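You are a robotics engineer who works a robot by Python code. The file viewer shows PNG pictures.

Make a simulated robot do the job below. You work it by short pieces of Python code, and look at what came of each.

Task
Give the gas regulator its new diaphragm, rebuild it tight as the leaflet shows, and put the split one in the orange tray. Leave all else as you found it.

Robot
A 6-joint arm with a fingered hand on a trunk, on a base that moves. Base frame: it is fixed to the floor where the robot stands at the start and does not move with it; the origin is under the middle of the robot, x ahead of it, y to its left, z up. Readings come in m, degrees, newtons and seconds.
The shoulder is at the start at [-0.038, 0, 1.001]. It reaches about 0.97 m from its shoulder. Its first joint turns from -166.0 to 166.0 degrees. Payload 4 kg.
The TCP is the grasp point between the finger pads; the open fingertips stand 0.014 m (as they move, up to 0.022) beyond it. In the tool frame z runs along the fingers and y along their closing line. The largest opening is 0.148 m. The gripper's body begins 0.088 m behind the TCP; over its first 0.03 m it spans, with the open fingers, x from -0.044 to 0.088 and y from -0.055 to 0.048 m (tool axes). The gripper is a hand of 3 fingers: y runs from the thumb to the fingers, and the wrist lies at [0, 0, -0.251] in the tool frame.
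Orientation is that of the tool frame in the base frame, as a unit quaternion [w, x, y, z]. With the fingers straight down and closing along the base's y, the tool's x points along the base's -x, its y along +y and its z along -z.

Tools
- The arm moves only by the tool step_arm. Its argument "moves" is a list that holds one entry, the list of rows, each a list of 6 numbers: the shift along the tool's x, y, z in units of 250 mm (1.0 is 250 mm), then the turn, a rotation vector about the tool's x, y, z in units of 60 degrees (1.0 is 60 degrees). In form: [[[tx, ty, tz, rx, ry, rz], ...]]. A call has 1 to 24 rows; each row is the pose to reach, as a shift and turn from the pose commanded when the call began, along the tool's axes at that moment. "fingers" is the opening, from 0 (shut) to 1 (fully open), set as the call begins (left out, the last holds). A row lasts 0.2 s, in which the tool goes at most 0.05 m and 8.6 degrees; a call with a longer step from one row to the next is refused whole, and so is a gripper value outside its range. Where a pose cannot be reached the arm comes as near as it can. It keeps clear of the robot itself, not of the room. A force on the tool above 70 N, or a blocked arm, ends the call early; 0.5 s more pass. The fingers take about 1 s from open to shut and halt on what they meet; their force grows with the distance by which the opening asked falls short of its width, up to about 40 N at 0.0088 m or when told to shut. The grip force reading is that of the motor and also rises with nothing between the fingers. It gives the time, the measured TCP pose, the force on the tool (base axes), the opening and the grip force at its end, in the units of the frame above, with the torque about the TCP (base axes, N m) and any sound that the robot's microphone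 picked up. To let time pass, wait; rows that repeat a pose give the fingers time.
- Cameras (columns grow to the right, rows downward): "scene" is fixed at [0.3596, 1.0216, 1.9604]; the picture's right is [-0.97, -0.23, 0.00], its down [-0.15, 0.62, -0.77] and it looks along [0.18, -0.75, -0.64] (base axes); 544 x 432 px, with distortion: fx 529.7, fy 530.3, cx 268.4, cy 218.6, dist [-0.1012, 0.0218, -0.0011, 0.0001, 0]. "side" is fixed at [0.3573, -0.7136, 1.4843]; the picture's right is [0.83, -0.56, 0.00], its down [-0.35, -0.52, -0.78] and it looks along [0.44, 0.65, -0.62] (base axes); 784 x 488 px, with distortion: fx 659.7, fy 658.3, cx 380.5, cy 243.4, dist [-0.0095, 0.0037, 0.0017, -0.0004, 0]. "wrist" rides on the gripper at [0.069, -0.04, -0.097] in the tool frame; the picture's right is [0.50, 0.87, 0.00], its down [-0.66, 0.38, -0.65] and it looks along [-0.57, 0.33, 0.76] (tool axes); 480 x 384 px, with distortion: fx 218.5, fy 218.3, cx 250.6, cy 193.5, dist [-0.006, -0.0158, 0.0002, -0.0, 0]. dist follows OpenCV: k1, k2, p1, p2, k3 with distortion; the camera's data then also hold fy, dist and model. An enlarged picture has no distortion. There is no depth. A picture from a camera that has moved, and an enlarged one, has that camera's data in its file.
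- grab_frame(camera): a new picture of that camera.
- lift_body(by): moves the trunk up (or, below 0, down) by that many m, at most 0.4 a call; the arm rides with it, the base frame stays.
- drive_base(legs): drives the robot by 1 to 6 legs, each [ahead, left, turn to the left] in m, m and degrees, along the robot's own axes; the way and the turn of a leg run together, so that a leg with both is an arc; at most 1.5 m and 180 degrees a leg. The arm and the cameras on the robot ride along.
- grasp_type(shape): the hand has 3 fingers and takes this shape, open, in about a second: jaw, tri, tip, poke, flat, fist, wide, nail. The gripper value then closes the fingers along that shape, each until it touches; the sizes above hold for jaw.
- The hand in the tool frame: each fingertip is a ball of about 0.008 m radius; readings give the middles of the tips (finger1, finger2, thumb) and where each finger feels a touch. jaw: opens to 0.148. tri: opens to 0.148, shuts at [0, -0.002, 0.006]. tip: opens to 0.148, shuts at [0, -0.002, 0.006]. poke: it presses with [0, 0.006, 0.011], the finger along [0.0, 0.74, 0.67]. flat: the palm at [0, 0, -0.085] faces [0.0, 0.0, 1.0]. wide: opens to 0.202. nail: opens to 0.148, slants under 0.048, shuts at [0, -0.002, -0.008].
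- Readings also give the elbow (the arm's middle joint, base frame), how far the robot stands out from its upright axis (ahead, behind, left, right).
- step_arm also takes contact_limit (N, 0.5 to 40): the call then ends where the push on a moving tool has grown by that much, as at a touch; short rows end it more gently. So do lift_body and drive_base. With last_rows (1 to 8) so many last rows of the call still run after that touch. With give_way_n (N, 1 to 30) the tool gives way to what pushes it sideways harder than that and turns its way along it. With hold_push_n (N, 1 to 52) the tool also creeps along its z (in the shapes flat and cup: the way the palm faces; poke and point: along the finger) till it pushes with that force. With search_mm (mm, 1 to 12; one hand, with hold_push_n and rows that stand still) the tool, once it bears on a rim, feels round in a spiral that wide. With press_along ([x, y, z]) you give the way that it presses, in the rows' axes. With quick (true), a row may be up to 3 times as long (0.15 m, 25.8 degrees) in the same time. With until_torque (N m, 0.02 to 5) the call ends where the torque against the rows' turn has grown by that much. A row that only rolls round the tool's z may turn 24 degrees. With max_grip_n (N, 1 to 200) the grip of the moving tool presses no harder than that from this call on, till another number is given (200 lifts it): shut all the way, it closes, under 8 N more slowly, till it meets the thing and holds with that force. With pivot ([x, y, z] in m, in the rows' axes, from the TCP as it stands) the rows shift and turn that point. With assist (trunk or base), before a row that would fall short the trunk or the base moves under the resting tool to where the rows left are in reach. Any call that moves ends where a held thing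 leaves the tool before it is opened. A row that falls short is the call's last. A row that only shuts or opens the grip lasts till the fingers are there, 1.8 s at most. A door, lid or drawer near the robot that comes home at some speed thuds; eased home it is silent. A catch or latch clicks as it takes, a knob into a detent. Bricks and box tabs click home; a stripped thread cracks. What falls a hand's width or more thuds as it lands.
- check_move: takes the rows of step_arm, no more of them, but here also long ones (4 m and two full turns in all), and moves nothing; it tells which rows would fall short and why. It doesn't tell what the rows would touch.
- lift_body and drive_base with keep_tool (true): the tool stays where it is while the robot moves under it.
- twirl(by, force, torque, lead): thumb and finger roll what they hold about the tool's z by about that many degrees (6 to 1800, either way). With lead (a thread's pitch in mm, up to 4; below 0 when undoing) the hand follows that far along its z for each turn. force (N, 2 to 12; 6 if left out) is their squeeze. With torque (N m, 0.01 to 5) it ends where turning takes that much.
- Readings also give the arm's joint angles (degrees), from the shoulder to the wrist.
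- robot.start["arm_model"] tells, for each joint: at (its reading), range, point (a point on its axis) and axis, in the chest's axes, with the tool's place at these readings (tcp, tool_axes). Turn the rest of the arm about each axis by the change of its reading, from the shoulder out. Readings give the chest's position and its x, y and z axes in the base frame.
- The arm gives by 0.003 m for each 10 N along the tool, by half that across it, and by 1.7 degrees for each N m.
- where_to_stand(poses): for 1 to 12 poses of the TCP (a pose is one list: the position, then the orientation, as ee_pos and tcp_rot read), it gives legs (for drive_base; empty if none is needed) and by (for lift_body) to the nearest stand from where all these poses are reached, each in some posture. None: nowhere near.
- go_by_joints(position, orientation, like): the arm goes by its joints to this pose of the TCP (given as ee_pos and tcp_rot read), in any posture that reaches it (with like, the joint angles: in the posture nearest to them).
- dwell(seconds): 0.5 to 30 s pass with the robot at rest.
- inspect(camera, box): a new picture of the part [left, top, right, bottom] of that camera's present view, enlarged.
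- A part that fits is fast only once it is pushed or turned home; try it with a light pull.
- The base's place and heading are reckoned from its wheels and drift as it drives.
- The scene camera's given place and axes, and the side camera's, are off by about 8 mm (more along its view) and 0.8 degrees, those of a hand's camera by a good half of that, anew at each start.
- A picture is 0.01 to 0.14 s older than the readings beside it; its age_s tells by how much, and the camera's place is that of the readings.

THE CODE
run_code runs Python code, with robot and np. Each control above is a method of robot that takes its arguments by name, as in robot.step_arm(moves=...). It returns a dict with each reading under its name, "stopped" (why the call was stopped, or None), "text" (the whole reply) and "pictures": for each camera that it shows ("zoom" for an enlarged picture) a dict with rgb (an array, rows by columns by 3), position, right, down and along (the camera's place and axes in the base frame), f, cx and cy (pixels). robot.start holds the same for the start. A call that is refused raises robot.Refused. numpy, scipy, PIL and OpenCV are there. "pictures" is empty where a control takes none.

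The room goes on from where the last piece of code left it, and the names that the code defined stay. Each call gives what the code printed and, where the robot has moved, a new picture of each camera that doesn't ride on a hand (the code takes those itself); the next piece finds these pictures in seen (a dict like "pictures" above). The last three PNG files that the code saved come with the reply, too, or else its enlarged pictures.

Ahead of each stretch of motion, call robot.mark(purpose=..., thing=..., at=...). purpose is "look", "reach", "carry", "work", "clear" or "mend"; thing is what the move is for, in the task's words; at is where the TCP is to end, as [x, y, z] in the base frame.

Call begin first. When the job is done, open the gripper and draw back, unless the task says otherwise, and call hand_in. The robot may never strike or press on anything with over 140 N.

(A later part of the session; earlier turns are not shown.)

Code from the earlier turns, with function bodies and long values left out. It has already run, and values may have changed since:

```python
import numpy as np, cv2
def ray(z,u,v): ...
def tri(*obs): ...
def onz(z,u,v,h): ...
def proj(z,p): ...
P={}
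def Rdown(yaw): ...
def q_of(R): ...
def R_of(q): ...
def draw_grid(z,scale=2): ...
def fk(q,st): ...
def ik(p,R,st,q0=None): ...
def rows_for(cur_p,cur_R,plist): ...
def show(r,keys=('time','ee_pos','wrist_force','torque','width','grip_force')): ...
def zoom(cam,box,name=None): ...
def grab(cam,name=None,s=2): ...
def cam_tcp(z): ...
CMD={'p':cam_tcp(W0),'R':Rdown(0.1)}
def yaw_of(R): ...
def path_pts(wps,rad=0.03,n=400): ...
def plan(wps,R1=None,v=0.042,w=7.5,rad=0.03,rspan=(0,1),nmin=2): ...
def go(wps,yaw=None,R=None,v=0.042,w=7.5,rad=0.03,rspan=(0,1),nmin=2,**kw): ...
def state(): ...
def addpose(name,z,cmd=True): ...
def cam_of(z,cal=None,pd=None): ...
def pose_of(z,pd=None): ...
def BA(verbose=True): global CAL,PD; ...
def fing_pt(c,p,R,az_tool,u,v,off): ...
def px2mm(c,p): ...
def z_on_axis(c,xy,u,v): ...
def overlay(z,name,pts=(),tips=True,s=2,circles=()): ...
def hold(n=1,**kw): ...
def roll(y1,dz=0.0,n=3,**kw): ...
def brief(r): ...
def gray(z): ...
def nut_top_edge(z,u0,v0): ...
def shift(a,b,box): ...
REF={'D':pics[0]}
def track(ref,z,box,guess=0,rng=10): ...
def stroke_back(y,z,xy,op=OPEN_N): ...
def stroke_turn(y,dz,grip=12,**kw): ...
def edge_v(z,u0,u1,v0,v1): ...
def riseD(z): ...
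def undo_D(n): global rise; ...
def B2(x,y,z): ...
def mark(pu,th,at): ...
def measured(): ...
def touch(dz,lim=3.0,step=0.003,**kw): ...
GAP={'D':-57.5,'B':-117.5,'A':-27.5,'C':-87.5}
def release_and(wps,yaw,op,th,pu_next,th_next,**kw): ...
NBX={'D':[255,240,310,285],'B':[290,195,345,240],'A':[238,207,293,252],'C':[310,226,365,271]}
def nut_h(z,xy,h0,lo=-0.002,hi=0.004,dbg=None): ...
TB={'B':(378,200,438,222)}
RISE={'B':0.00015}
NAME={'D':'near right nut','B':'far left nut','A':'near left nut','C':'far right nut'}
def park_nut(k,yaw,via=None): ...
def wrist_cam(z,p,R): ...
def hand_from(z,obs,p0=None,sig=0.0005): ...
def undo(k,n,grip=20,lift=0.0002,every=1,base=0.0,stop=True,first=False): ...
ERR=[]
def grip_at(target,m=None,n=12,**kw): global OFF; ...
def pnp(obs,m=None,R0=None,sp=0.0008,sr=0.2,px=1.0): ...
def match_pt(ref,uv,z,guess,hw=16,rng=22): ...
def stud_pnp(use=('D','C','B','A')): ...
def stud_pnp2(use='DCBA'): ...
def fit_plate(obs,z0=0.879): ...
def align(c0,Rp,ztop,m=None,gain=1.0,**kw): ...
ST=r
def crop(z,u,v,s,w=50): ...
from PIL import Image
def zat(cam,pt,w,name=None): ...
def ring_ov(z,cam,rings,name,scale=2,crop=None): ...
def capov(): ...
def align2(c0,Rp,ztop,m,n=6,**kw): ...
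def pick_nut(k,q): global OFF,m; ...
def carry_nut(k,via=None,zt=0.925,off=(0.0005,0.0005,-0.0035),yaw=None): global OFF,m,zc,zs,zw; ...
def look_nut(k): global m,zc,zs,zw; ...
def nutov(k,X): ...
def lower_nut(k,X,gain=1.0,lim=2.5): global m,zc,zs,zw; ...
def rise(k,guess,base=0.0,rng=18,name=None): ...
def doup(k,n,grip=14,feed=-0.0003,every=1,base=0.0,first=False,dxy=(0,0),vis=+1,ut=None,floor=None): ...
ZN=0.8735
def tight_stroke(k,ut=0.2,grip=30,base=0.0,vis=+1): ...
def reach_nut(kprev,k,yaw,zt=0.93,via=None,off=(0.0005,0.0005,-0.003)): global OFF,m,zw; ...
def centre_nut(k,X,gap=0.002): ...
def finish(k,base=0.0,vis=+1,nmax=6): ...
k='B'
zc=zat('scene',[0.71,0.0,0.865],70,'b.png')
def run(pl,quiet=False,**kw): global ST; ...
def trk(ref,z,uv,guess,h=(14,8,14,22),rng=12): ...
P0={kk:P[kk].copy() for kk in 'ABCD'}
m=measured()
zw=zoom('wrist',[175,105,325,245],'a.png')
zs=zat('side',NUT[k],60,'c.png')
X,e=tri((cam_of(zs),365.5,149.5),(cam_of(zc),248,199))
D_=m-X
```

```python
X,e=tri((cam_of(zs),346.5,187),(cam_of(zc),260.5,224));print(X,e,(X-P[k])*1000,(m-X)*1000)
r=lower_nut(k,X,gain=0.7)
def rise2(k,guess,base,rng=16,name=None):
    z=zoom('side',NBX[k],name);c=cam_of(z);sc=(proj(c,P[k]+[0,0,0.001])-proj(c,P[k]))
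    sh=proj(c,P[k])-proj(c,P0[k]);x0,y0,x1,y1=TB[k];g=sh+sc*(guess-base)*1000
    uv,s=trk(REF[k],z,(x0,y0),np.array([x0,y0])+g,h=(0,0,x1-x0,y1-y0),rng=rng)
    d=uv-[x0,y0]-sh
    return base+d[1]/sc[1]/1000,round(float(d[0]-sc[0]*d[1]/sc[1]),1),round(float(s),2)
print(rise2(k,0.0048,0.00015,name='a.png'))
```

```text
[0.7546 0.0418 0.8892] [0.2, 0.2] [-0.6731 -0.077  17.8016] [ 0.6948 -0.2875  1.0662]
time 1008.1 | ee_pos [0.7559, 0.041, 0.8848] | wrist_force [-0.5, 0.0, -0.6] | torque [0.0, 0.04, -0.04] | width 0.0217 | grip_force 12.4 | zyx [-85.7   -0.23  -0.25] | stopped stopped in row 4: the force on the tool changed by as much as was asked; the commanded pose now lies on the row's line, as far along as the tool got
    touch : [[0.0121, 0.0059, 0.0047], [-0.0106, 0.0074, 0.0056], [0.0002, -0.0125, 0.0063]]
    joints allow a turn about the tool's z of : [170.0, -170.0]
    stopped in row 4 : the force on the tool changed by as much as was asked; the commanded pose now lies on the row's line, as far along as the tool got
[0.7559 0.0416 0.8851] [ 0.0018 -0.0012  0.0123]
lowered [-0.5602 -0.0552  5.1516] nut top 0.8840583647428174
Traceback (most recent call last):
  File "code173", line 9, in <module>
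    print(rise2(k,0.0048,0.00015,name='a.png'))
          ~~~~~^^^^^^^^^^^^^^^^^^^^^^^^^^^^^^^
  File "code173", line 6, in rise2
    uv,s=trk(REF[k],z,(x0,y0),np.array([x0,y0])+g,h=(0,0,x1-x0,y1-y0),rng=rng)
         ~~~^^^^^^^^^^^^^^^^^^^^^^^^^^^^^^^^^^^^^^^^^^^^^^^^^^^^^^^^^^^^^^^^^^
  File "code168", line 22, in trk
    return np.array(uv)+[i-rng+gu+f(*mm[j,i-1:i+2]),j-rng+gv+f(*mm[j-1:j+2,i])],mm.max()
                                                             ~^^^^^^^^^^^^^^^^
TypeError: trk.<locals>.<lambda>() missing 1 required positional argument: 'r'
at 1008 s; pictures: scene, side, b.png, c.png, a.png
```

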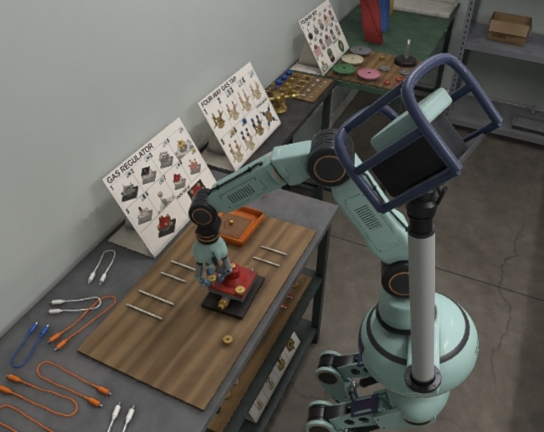

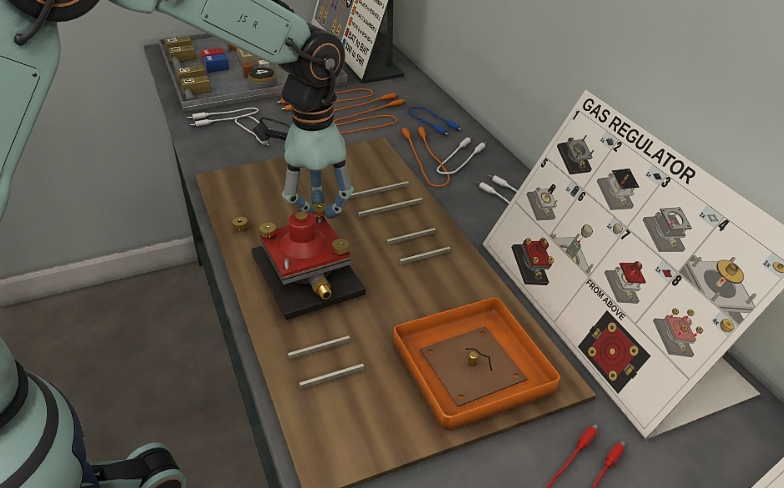

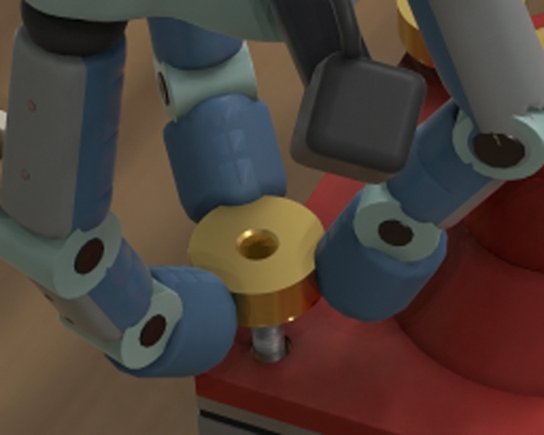

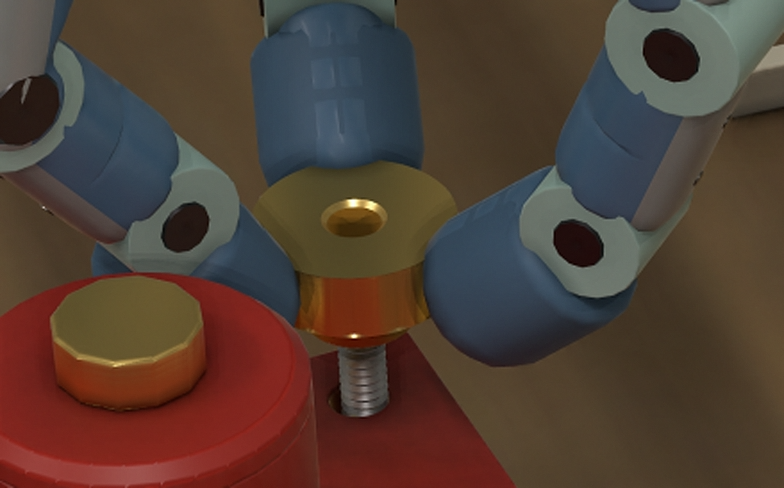

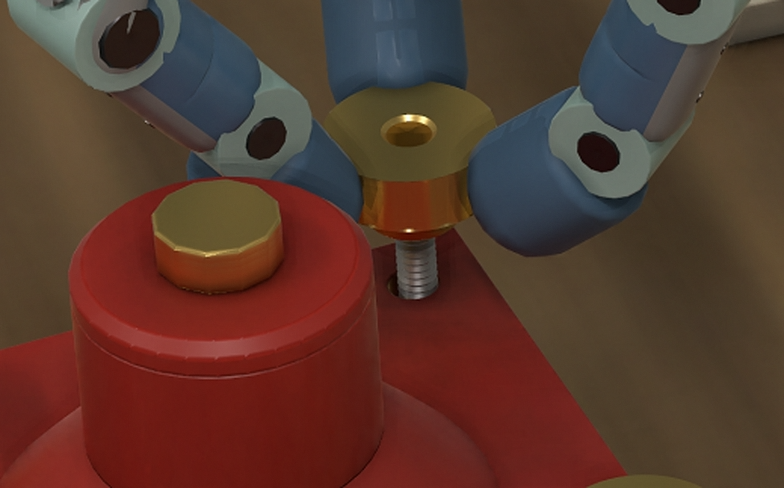

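```python
X,e=tri((cam_of(zs),354,217.5),(cam_of(zc),257.5,244));print(X,e,(X-P[k])*1000,(m-X)*1000,CMD['p'])
r=lower_nut(k,X,gain=0.5,lim=4)
try: print(rise2(k,0.0048,0.00015,name='a.png'))
except Exception as ex: print(ex)
```

```text
[0.7555 0.0422 0.884 ] [0.1, 0.1] [ 0.2136  0.2534 12.6202] [ 0.3684 -0.5627  1.0961] [0.7541 0.0428 0.8824]
time 1009.7 | ee_pos [0.7552, 0.0414, 0.8775] | wrist_force [-2.4, -0.7, 0.1] | torque [0.01, 0.01, -0.02] | width 0.0221 | grip_force 12.0 | zyx [-85.7   -0.15  -0.33] | stopped stopped in row 4: the force on the tool changed by as much as was asked; the commanded pose now lies on the row's line, as far along as the tool got
    touch : [[0.0113, 0.007, 0.0045], [-0.0105, 0.0062, 0.0055], [0.0001, -0.0135, 0.0065]]
    joints allow a turn about the tool's z of : [170.0, -170.0]
    stopped in row 4 : the force on the tool changed by as much as was asked; the commanded pose now lies on the row's line, as far along as the tool got
[0.7558 0.0421 0.8775] [ 0.0018 -0.0006  0.0047]
lowered [ 0.1225 -0.4848  7.6406] nut top 0.8763879448596751
(np.float64(0.00478606734779321), 1.0, 0.93)
at 1010 s; pictures: scene, side, b.png, c.png, a.png
```

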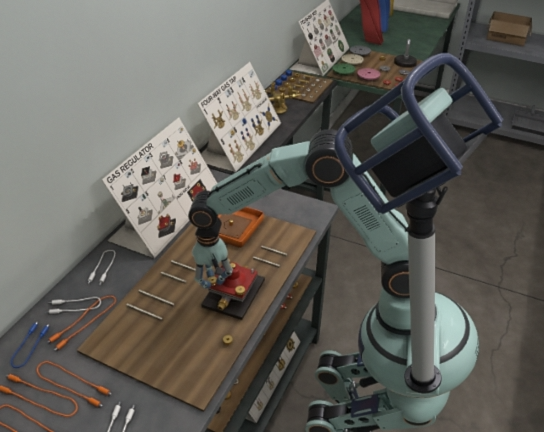

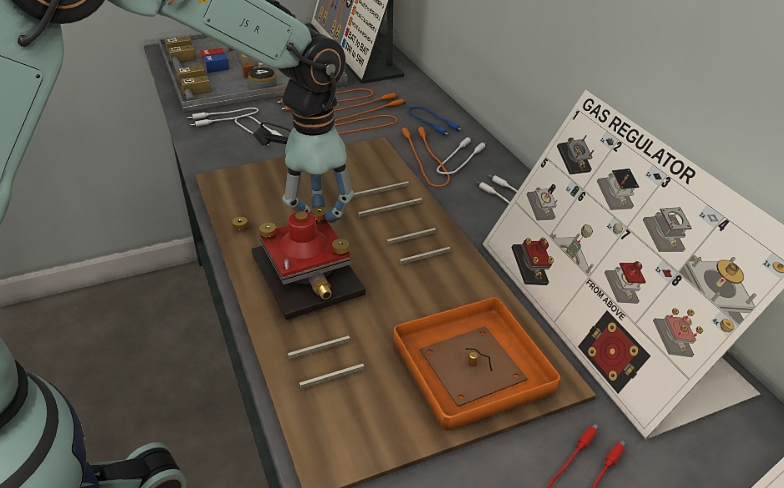

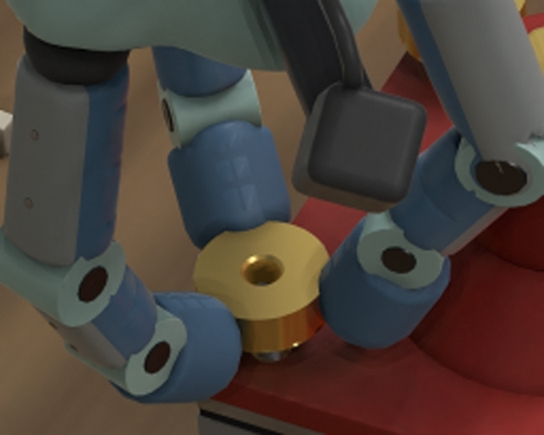

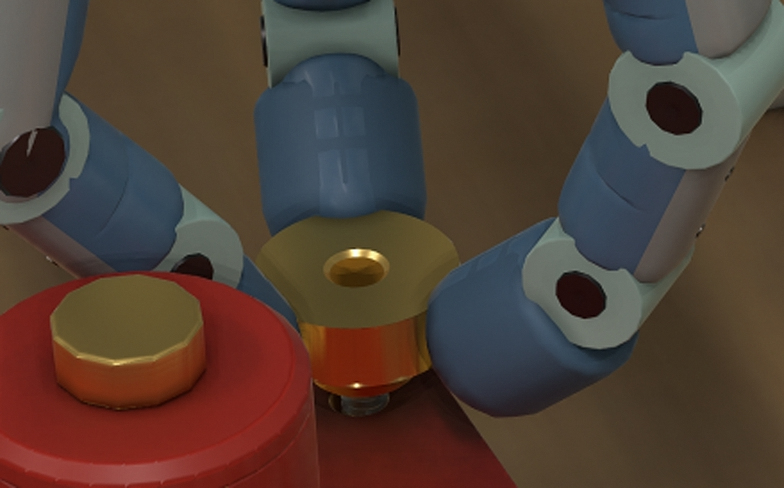

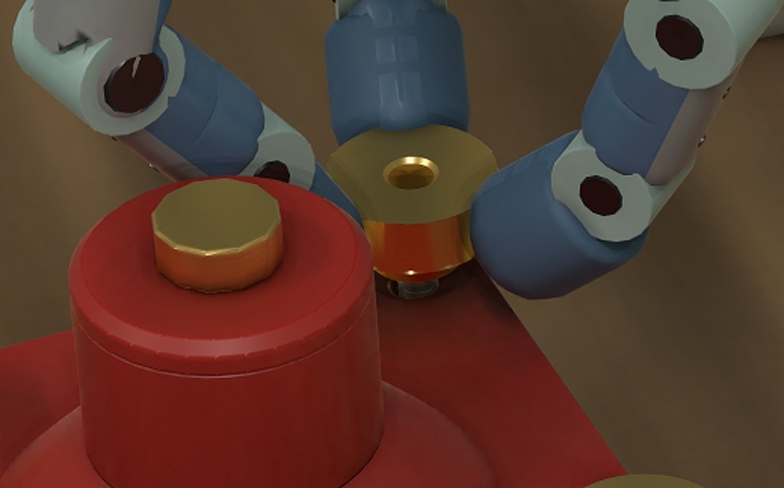

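```python
rise_old=rise
def rise(k,guess,base=0.0,rng=14,name=None):
    try:
        o=rise2(k,guess,base,rng,name)
        return o if abs(o[1])<5 else (o[0],o[1],0.0)
    except Exception as ex: return (guess,0,0.0)
RISE[k]=0.00479;ERR.clear();OFF=m-CMD['p'];OFF[:2]=[0.0014,-0.0008];print(OFF)
mark('work',NAME[k]+' (thumb nut): screw it down',np.r_[P[k][:2],ZN])
st=doup(k,4,first=True,dxy=(-0.0003,-0.0001),base=0.00015)
if not st and RISE[k]<0.0045: st=doup(k,32,grip=16,feed=-0.00015,every=2,floor=0.0001,base=0.00015)
print(RISE[k])
zs=zoom('side',NBX[k],'b.png');print(rise(k,RISE[k],0.00015))
```

```text
[ 0.0014 -0.0008  0.0028]
t 1010.9 z 0.8771 F [-0.5, 0.5, 0.6] Tz 0.05 w 0.0225 g 13.5  
rise 4.63 (pred 4.66) (0.9, 0.92) [ 1.4 -0.8  2.8] | t 1013.6 z 0.8770 F [0.2, -2.6, -0.2] Tz 0.04 w 0.0223 g 13.9  
rise 4.52 (pred 4.49) (0.6, 0.93) [ 1.4 -0.8  2.8] | t 1016.4 z 0.8775 F [2.1, -1.2, -0.5] Tz 0.03 w 0.0218 g 13.8  
rise 4.37 (pred 4.38) (0.5, 0.94) [ 1.4 -0.8  2.8] | t 1019.8 z 0.8766 F [0.5, -2.8, -2.2] Tz 0.01 w 0.0221 g 13.6  
rise 4.16 (pred 4.10) (0.4, 0.93) [ 2.  -0.2  2.5] | t 1025.8 z 0.8762 F [-2.9, 0.5, 0.2] Tz 0.03 w 0.0229 g 15.9  
rise 3.82 (pred 3.89) (0.6, 0.94) [ 2.  -0.2  2.5] | t 1031.2 z 0.8778 F [-1.2, 1.8, -1.1] Tz 0.02 w 0.0199 g 14.3  
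rise 3.50 (pred 3.55) (0.8, 0.93) [ 2.3 -0.1  2.8] | t 1037.8 z 0.8764 F [1.5, 0.5, 0.2] Tz 0.01 w 0.0223 g 13.5  
rise 3.19 (pred 3.23) (1.0, 0.92) [ 2.3 -0.1  2.8] | t 1044.7 z 0.8764 F [-1.3, 2.4, 0.0] Tz 0.03 w 0.0219 g 11.3  
rise 2.90 (pred 2.92) (0.6, 0.94) [ 2.2 -0.1  2.9] | t 1050.9 z 0.8763 F [0.5, -1.6, 0.3] Tz 0.02 w 0.0226 g 11.2  
rise 2.62 (pred 2.63) (1.0, 0.92) [ 2.2 -0.1  2.9] | t 1057.7 z 0.8760 F [-0.9, 3.2, -0.5] Tz 0.06 w 0.0201 g 15.8  
rise 2.39 (pred 2.35) (0.8, 0.93) [ 2.5 -0.2  3. ] | t 1064.1 z 0.8759 F [-1.2, 1.7, 0.5] Tz 0.02 w 0.0194 g 14.5  
rise 2.04 (pred 2.12) (1.1, 0.94) [ 2.5 -0.2  3. ] | t 1069.8 z 0.8759 F [-3.2, 2.3, -0.1] Tz 0.02 w 0.0199 g 16.0  
rise 1.83 (pred 1.77) (1.0, 0.94) [ 2.6 -0.7  3.3] | t 1075.9 z 0.8749 F [-2.2, 2.1, 0.1] Tz 0.00 w 0.0209 g 16.6  
rise 1.50 (pred 1.56) (1.2, 0.94) [ 2.6 -0.7  3.3] | t 1082.0 z 0.8752 F [2.2, 3.3, 0.0] Tz 0.05 w 0.0217 g 15.5  
rise 1.26 (pred 1.23) (1.0, 0.94) [ 2.3 -0.3  3.2] | t 1088.0 z 0.8757 F [0.2, -0.3, -0.8] Tz 0.02 w 0.0234 g 11.2  
rise 0.91 (pred 0.99) (1.0, 0.96) [ 2.3 -0.3  3.2] | t 1093.3 z 0.8743 F [-0.9, 0.6, 0.1] Tz 0.02 w 0.0226 g 16.2  
rise 0.61 (pred 0.64) (1.3, 0.96) [ 2.  -0.2  3.6] | t 1098.8 z 0.8747 F [2.1, 1.5, -0.3] Tz 0.02 w 0.0222 g 16.3  
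rise 0.38 (pred 0.34) (1.1, 0.97) [ 2.  -0.2  3.6] | t 1104.2 z 0.8733 F [-2.6, 0.6, -0.2] Tz 0.03 w 0.0200 g 15.8  
rise 0.06 (pred 0.11) (1.3, 0.98) [2.1 0.1 3.8] | t 1109.5 z 0.8724 F [0.5, 1.8, 0.0] Tz 0.03 w 0.0223 g 14.3  
-7.357805957654984e-05
(np.float64(-7.357805957654984e-05), 0, 0.0)
at 1109 s; pictures: scene, side, a.png, b.png
```

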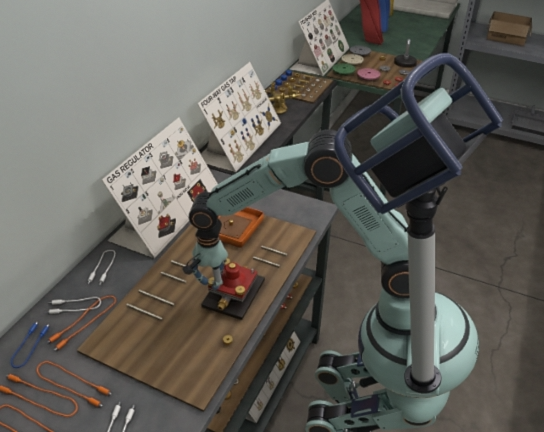

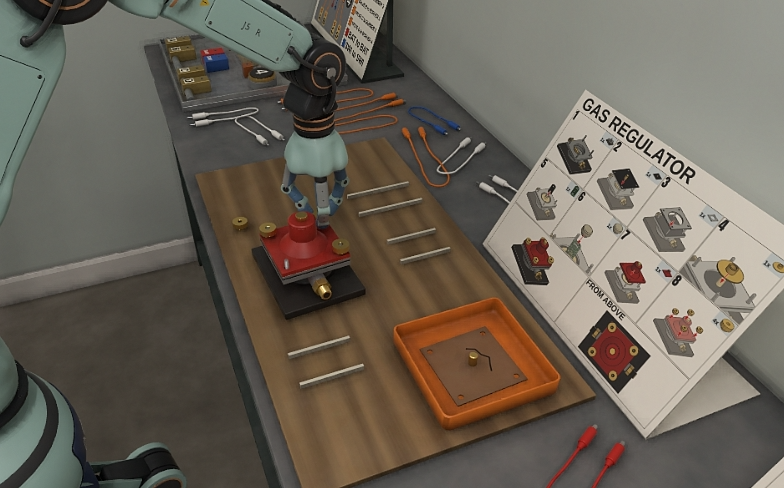

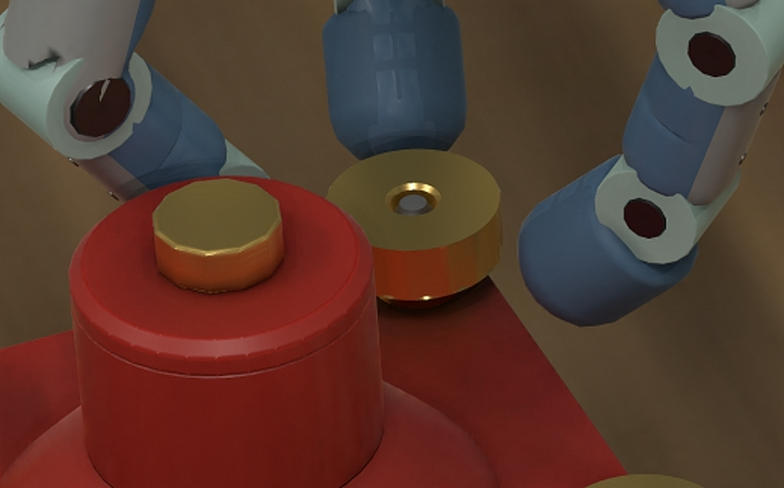

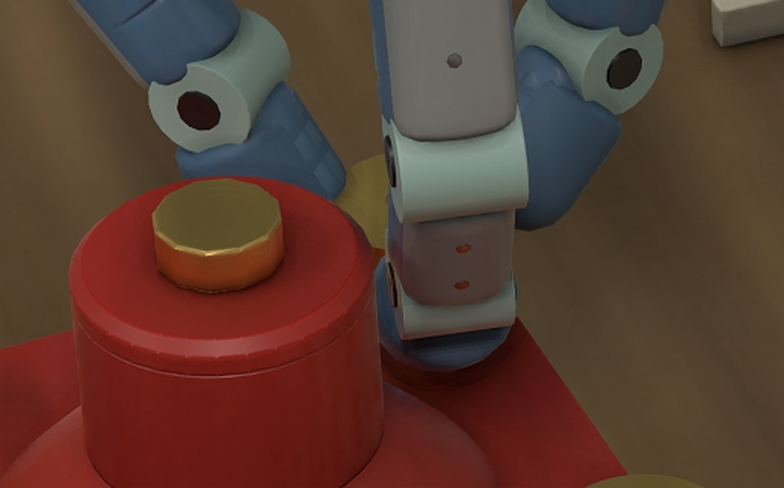

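```python
def tight_stroke(k,ut=0.12,grip=30,base=0.0,vis=+1,deg=55):
    r=stroke_back(GAP[k]+27.5,ZN+max(RISE[k],0)-OFF[2],P[k][:2]-OFF[:2])
    print('  hand off the stud',((measured()-P[k])*1000).round(1))
    if vis>0: rs=rise(k,RISE[k],base,name='a.png');RISE[k]=rs[0] if rs[2]>0.6 else RISE[k]
    y0=GAP[k]+27.5;p0=CMD['p'].copy();n=int(np.ceil((deg-3)/9))
    r2=run([(p0+[0,0,-0.0001*a/55],Rdown(y0-a)) for a in [0.6,1.5,3]+list(np.linspace(3,deg,n+1)[1:])],fingers=0.0,max_grip_n=grip,until_torque=ut,quiet=True)
    y=yaw_of(R_of(r2['tcp_rot']))
    if r2['stopped']: CMD['R']=Rdown(y)
    RISE[k]-=0.00014*(y0-y)/55
    if vis<0: rs=rise(k,RISE[k],base,name='a.png');RISE[k]=rs[0] if rs[2]>0.6 else RISE[k]
    print('rise %.2f'%(rs[0]*1000),rs[1:],'turned %.1f'%(y0-y),'|',brief(r2),r2['stopped'],r2['fingertips'])
    return r2
try: r=tight_stroke(k,base=0.00015)
except RuntimeError as ex: print(ex)
zc=zat('scene',P[k],36,'b.png');zw=zoom('wrist',[190,120,310,216],'c.png')
```

```text
hand off the stud [ 0.3 -0.6  1.8]
rise -0.02 (1.0, 0.98) turned 54.7 | t 1113.5 z 0.8736 F [-0.9, 0.7, 0.1] Tz -0.01 w 0.0235 g 20.6   None [[0.0159, 0.0095, 0.0053], [-0.0145, 0.0088, 0.0045], [0.0002, -0.0169, 0.0051]]
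at 1113 s; pictures: scene, side, a.png, b.png, c.png
```

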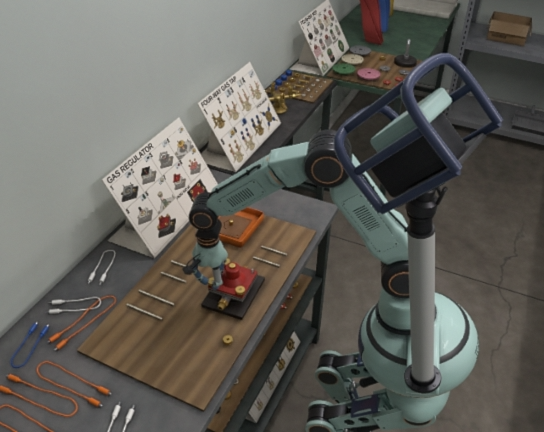

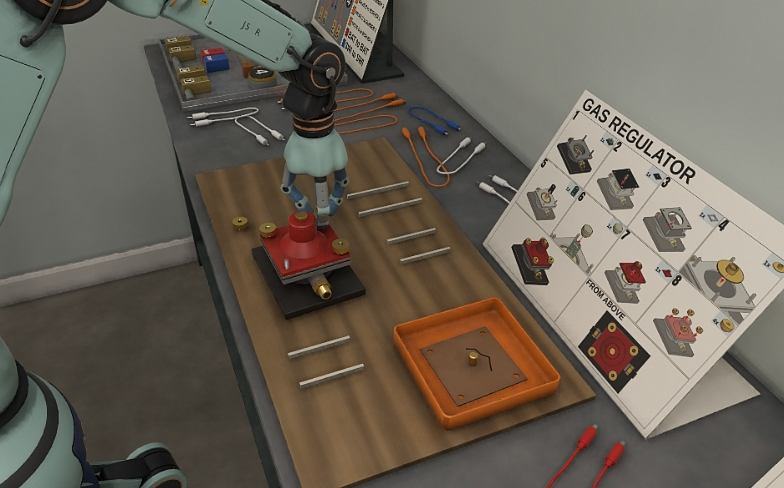

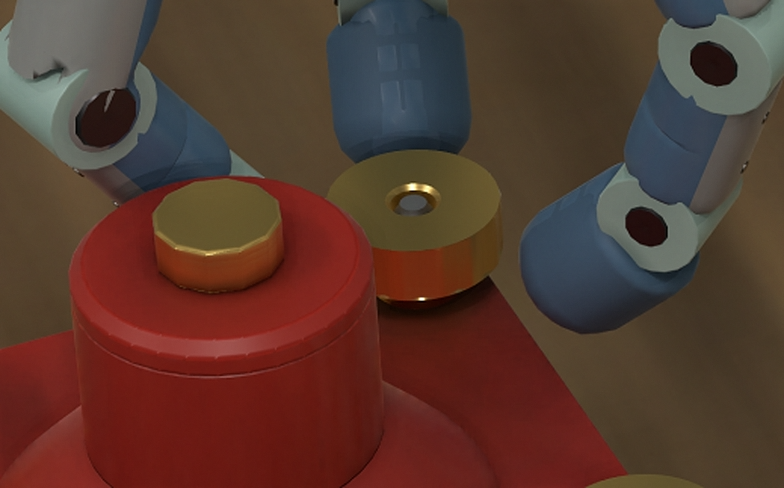

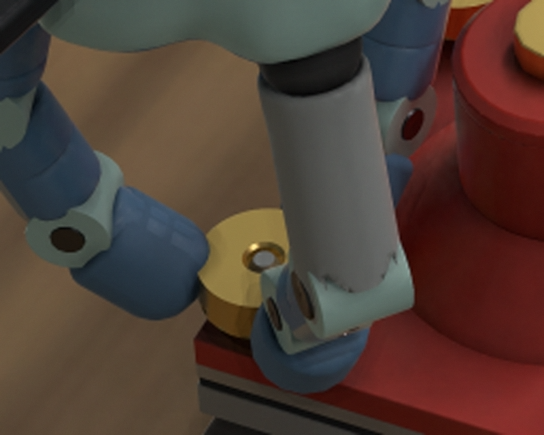

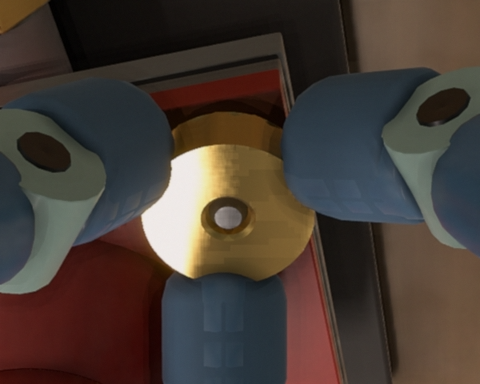

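```python
try: r=tight_stroke(k,base=0.00015)
except RuntimeError as ex: print(ex)
print(ST['text'])
zc=zat('scene',P[k],36,'b.png');zw=zoom('wrist',[190,120,310,216],'c.png')
```

```text
hand off the stud [-0.3 -0.8  2.6]
rise -0.18 (1.1, 0.98) turned 54.7 | t 1118.0 z 0.8736 F [-0.6, 0.4, -3.4] Tz 0.05 w 0.0231 g 22.6   None [[0.0153, 0.0093, 0.0051], [-0.0156, 0.0088, 0.0051], [0.0001, -0.0172, 0.0051]]
time: 1118.0
ee_pos: [0.7546, 0.0406, 0.8736]
tcp_rot: [0.001, 0.941, 0.338, -0.004]
wrist_force: [-0.6, 0.4, -3.4]
torque: [-0.01, 0.01, 0.05]
width: 0.0231
grip_force: 22.6
shape: tip
fingertips: [[0.0153, 0.0093, 0.0051], [-0.0156, 0.0088, 0.0051], [0.0001, -0.0172, 0.0051]]
touch: [[0.0117, 0.0063, 0.0048], [-0.011, 0.006, 0.0045], [0.0, -0.013, 0.0052]]
joint angles: [-5.0, 18.3, 0.0, 98.6, -1.5, 52.3, 56.4]
elbow: [0.4625, 0.0141, 1.3104]
joints allow a turn about the tool's z of: [110.0, -230.0]
trunk travel left (down, up): [-0.15, 0.167]
robot x, y, heading: [0.2837, -0.0001, -0.1]
stands out: [0.534, 0.316, 0.356, 0.26]
chest position: [0.2163, 0.0017, 1.0059]
chest axes: [[0.9805, 0.0012, -0.1963], [-0.0013, 1.0, 0.0], [0.1963, 0.0003, 0.9805]]
at 1119 s; pictures: scene, side, a.png, b.png, c.png
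```

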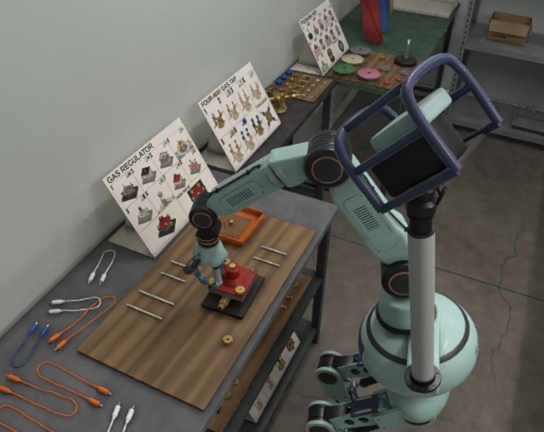

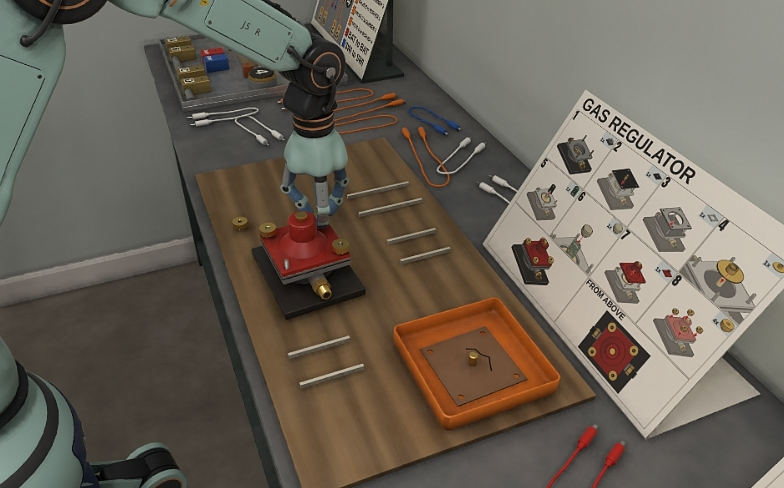

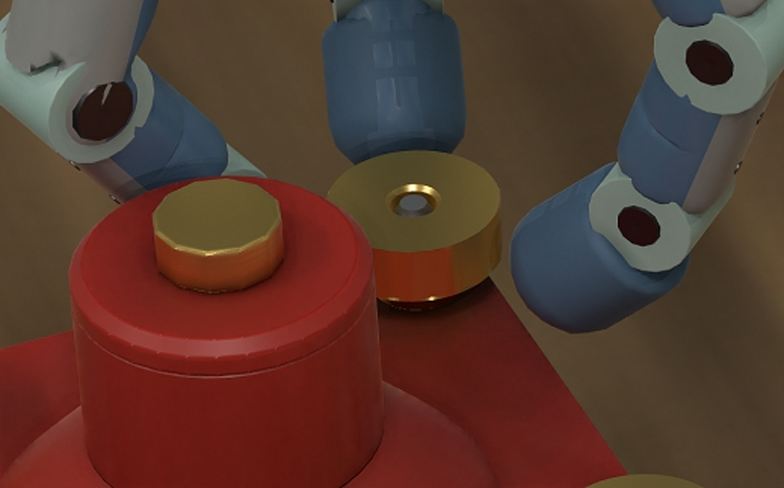

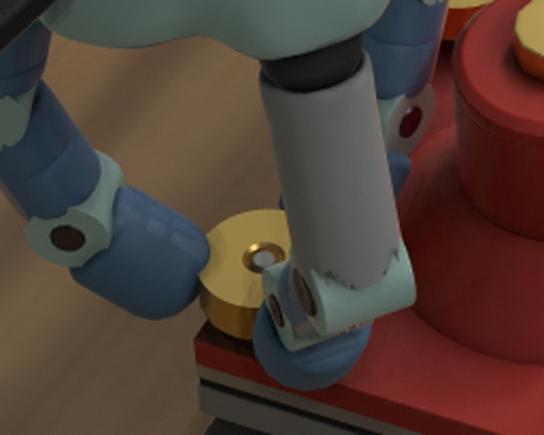

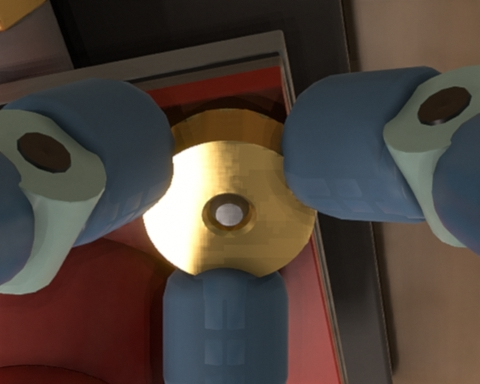

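```python
try: r=tight_stroke(k,base=0.00015,grip=35,deg=32,ut=0.14)
except RuntimeError as ex: print(ex)
print(ST['text'])
zs=zoom('side',NBX[k],'b.png');print(rise(k,-0.00025,0.00015));zw=zoom('wrist',[190,120,310,216],'c.png')
```

```text
hand off the stud [ 0.5 -0.4  3.1]
rise -0.28 (1.5, 0.97) turned 32.0 | t 1126.3 z 0.8733 F [-2.0, -0.6, 0.6] Tz 0.05 w 0.0228 g 35.3   None [[0.0162, 0.0084, 0.0049], [-0.0136, 0.0101, 0.0035], [-0.0001, -0.0153, 0.0052]]
time: 1126.3
ee_pos: [0.7539, 0.0412, 0.8733]
tcp_rot: [0.0, 0.856, 0.516, -0.001]
wrist_force: [-2.0, -0.6, 0.6]
torque: [0.0, 0.04, 0.05]
width: 0.0228
grip_force: 35.3
shape: tip
fingertips: [[0.0162, 0.0084, 0.0049], [-0.0136, 0.0101, 0.0035], [-0.0001, -0.0153, 0.0052]]
touch: [[0.0117, 0.0062, 0.0049], [-0.0096, 0.008, 0.0047], [0.0001, -0.0123, 0.0044]]
joint angles: [-5.0, 18.2, 0.0, 98.8, -1.3, 51.9, 33.6]
elbow: [0.4596, 0.0156, 1.308]
joints allow a turn about the tool's z of: [140.0, -200.0]
trunk travel left (down, up): [-0.15, 0.167]
robot x, y, heading: [0.2837, -0.0001, -0.1]
stands out: [0.528, 0.316, 0.356, 0.26]
chest position: [0.2159, 0.0015, 1.0059]
chest axes: [[0.9806, 0.0013, -0.1958], [-0.0013, 1.0, 0.0001], [0.1958, 0.0001, 0.9806]]
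(np.float64(-0.0003944901463585383), 0.8, 0.93)
at 1126 s; pictures: scene, side, a.png, b.png, c.png
```

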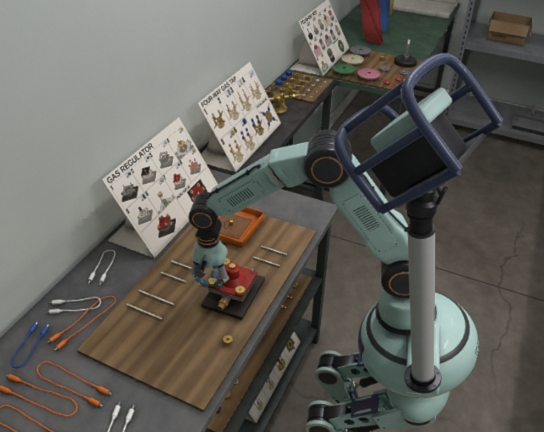

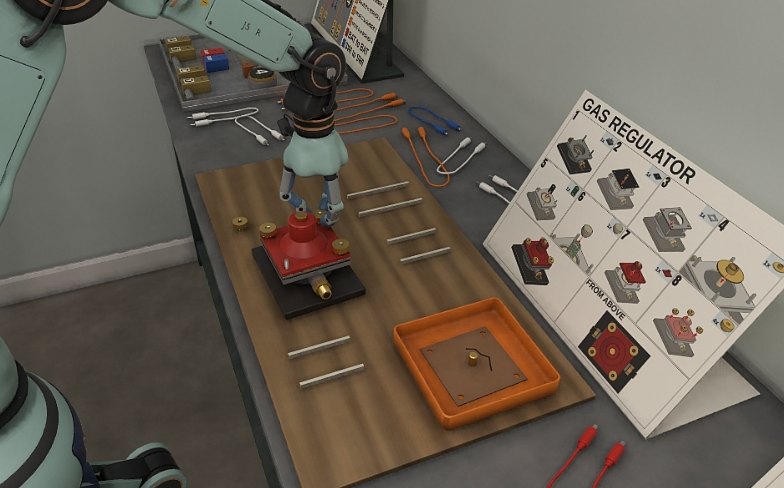

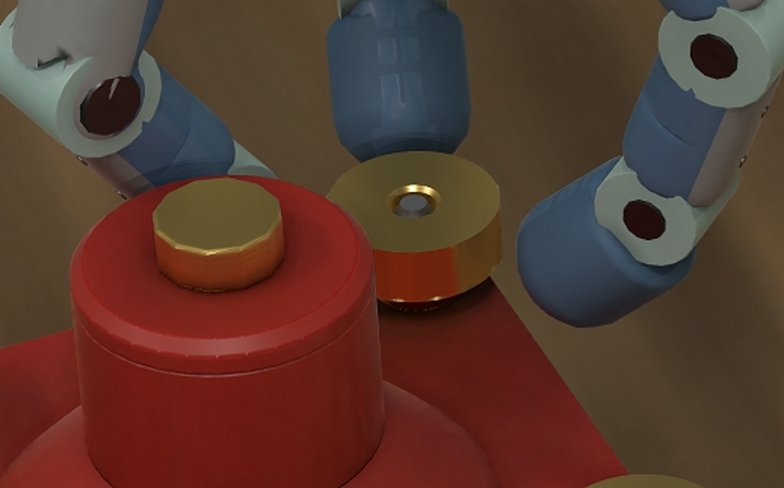

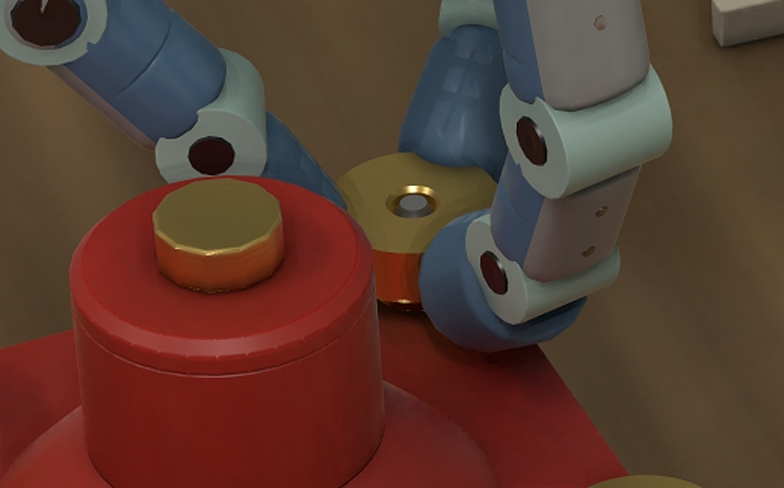

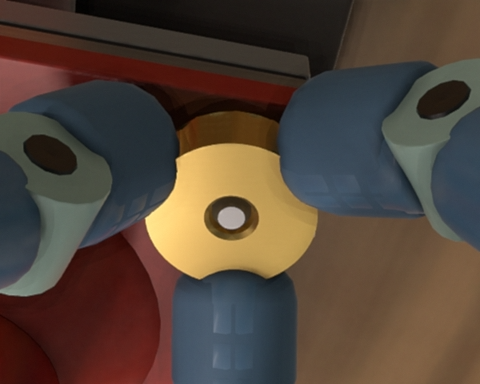

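```python
zw0=zoom('wrist',[220,138,274,181],'a.png');zs0=zoom('side',[305,200,335,222])
y0=yaw_of(CMD['R']);p0=CMD['p'].copy();print(y0,GAP[k]-27.5)
try: r=run([(p0,Rdown(y0-a)) for a in (7,15,23)],until_torque=0.08)
except RuntimeError as ex: print(ex)
if ST['stopped']: CMD['R']=Rdown(yaw_of(R_of(ST['tcp_rot'])))
print(ST['fingertips'])
zw1=zoom('wrist',[220,138,274,181],'b.png');zs1=zoom('side',[305,200,335,222])
Image.fromarray(np.vstack([zs0['rgb'],zs1['rgb']])).save('c.png')
```

```text
-117.8 -140.8
time 1127.2 | ee_pos [0.754, 0.0415, 0.8732] | wrist_force [-3.3, 1.9, 0.1] | torque [0.07, 0.03, 0.11] | width 0.0228 | grip_force 35.3 | zyx [-140.63   -0.47   -0.05] | stopped None
    touch : [[0.0127, 0.0061, 0.0045], [-0.01, 0.008, 0.0047], [0.0, -0.0118, 0.0053]]
    joints allow a turn about the tool's z of : [110.0, -230.0]
[[0.0162, 0.0084, 0.0049], [-0.0136, 0.0101, 0.0035], [-0.0001, -0.0153, 0.0052]]
at 1127 s; pictures: scene, side, a.png, b.png, c.png
```

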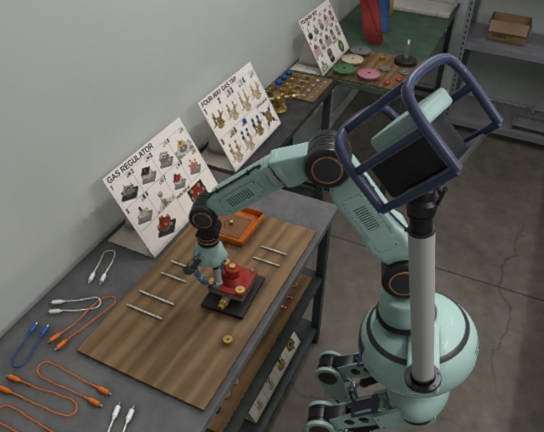

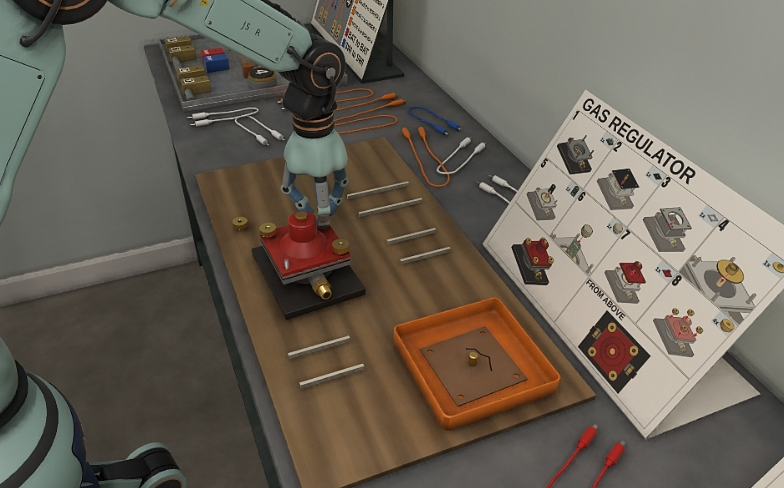

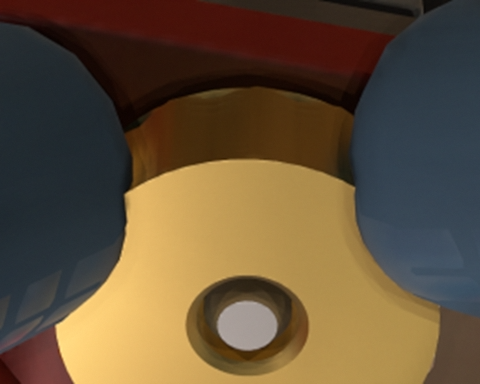

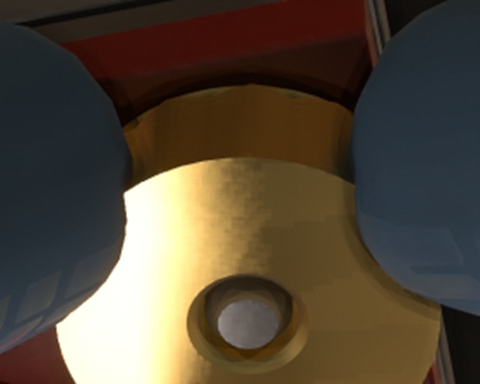

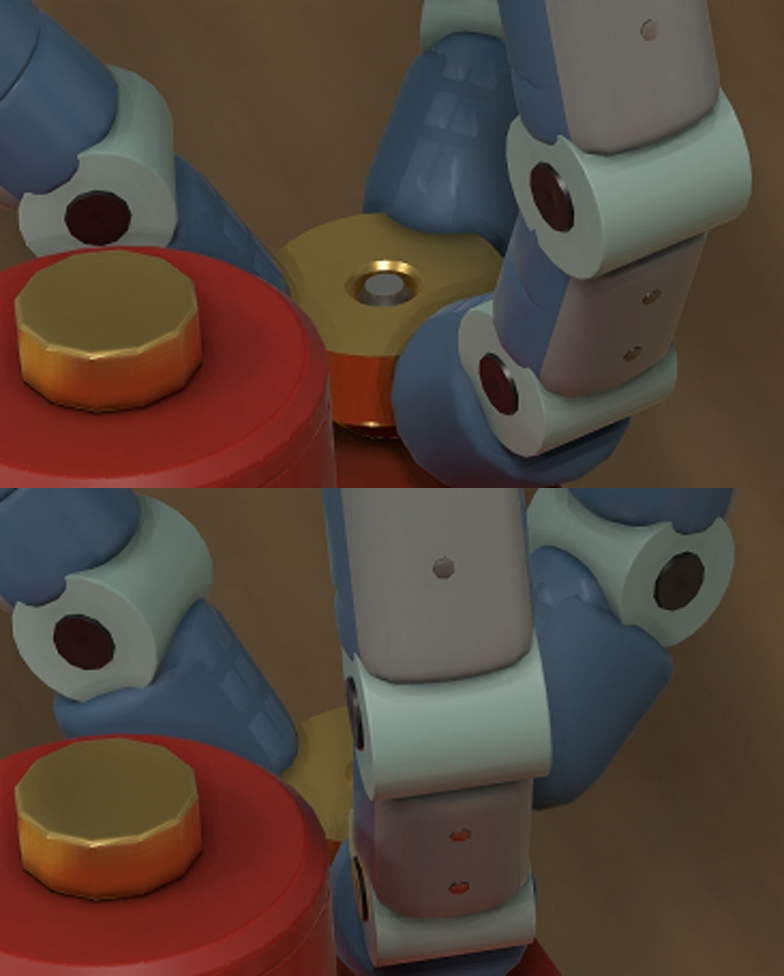

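```python
HB=[308,206,332,221]
r=stroke_back(GAP[k]+27.5,ZN-OFF[2],P[k][:2]-OFF[:2])
mm_=measured();print('hand off the stud',((mm_-P[k])*1000).round(1))
S1=zoom('side',HB);print(rise(k,-0.0003,0.00015))
y0=GAP[k]+27.5;p0=CMD['p'].copy()+np.r_[(P[k]-mm_)[:2]*0.6,0]
try: r=run([(p0,Rdown(y0-a)) for a in (0.6,1.5,3,10,17,24,30)],fingers=0.0,max_grip_n=35,until_torque=0.17)
except RuntimeError as ex: print(ex)
if ST['stopped']: CMD['R']=Rdown(yaw_of(R_of(ST['tcp_rot'])))
print(ST['fingertips'])
S2=zoom('side',HB);print(rise(k,-0.0003,0.00015))
Image.fromarray(np.vstack([S1['rgb'],S2['rgb']])).save('c.png')
```

```text
hand off the stud [ 1.1 -1.3  2.5]
(np.float64(-0.0002876192280905598), 1.5, 0.97)
time 1130.7 | ee_pos [0.7542, 0.042, 0.8721] | wrist_force [-0.6, -1.1, 1.0] | torque [-0.04, 0.01, 0.15] | width 0.023 | grip_force 35.7 | zyx [-115.58   -0.35   -0.09] | stopped None
    touch : [[0.0131, 0.0029, 0.0042], [-0.0073, 0.0097, 0.0052], [-0.0006, -0.0124, 0.0048]]
    joints allow a turn about the tool's z of : [140.0, -200.0]
[[0.0172, 0.0042, 0.0041], [-0.0111, 0.0125, 0.0048], [-0.0001, -0.0165, 0.0039]]
(np.float64(-0.00046333546067086695), 1.0, 0.94)
at 1131 s; pictures: scene, side, c.png
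```

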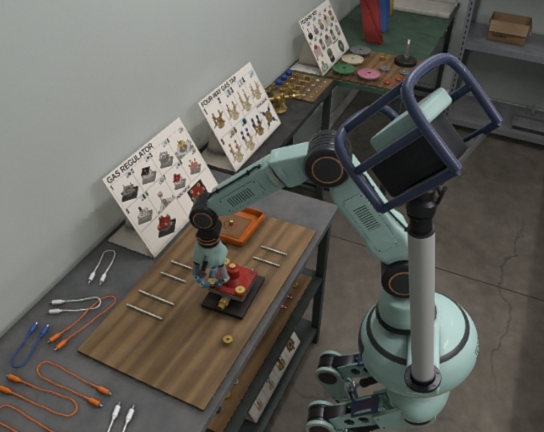

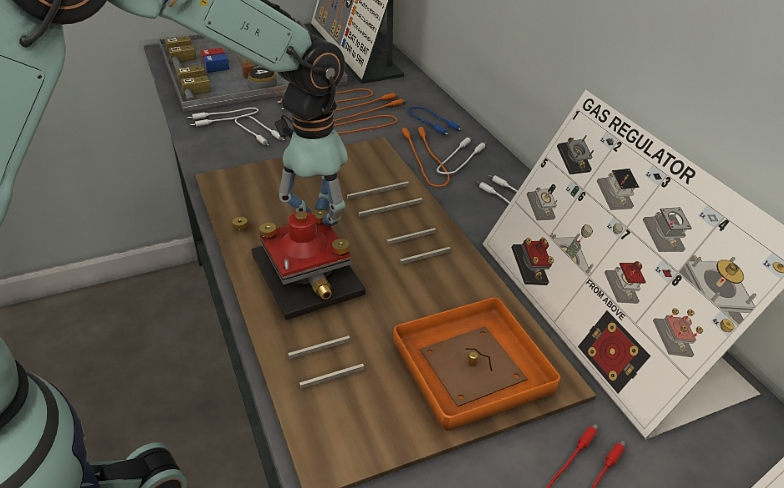

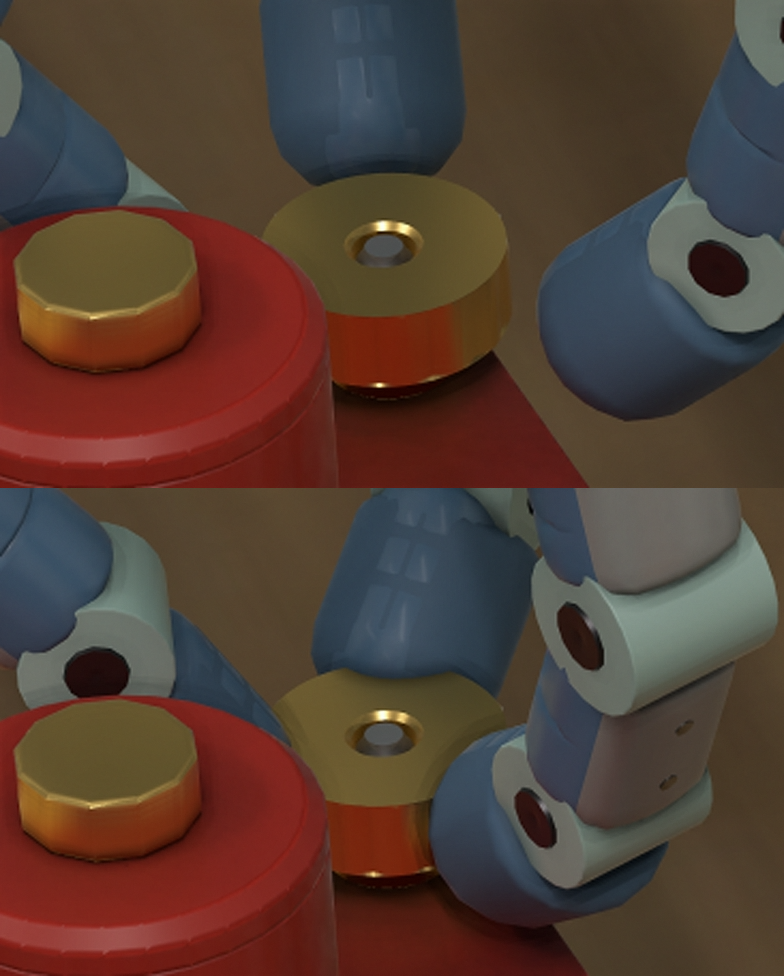

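```python
for nm,uv,h in (('knob',(110,290),(90,70,90,70)),('nut',(385,245),(45,30,45,28))):
    q,s=trk(S1,S2,uv,uv,h=h,rng=8);print(nm,q-uv,s)
o=OFF.copy();print(o)
reach_nut('B','D',-55,zt=0.945,off=(0.001,0.0,0.0025));k='D'
zs=zat('side',[0.706,0.005,0.865],125,'c.png');zc=zat('scene',[0.706,0.005,0.865],70,'b.png');print(rise('B',-0.0003,0.00015))
```

```text
knob [0.1064 0.9846] 0.98180616
nut [-0.5798  1.152 ] 0.9301525
[0.0021 0.0001 0.0038]
time 1135.9 | ee_pos [0.6704, 0.1792, 0.8267] | wrist_force [0.6, 0.2, -0.9] | torque [-0.03, -0.06, 0.03] | width 0.0367 | grip_force 0.1 | zyx [-54.93   0.2   -0.36] | stopped None
    joints allow a turn about the tool's z of : [170.0, -160.0]
[0.6706 0.1801 0.8269] [-0.0002  0.0007  0.0034]
(np.float64(-0.00026333562490870655), 1.6, 0.94)
at 1136 s; pictures: scene, side, a.png, c.png, b.png
```

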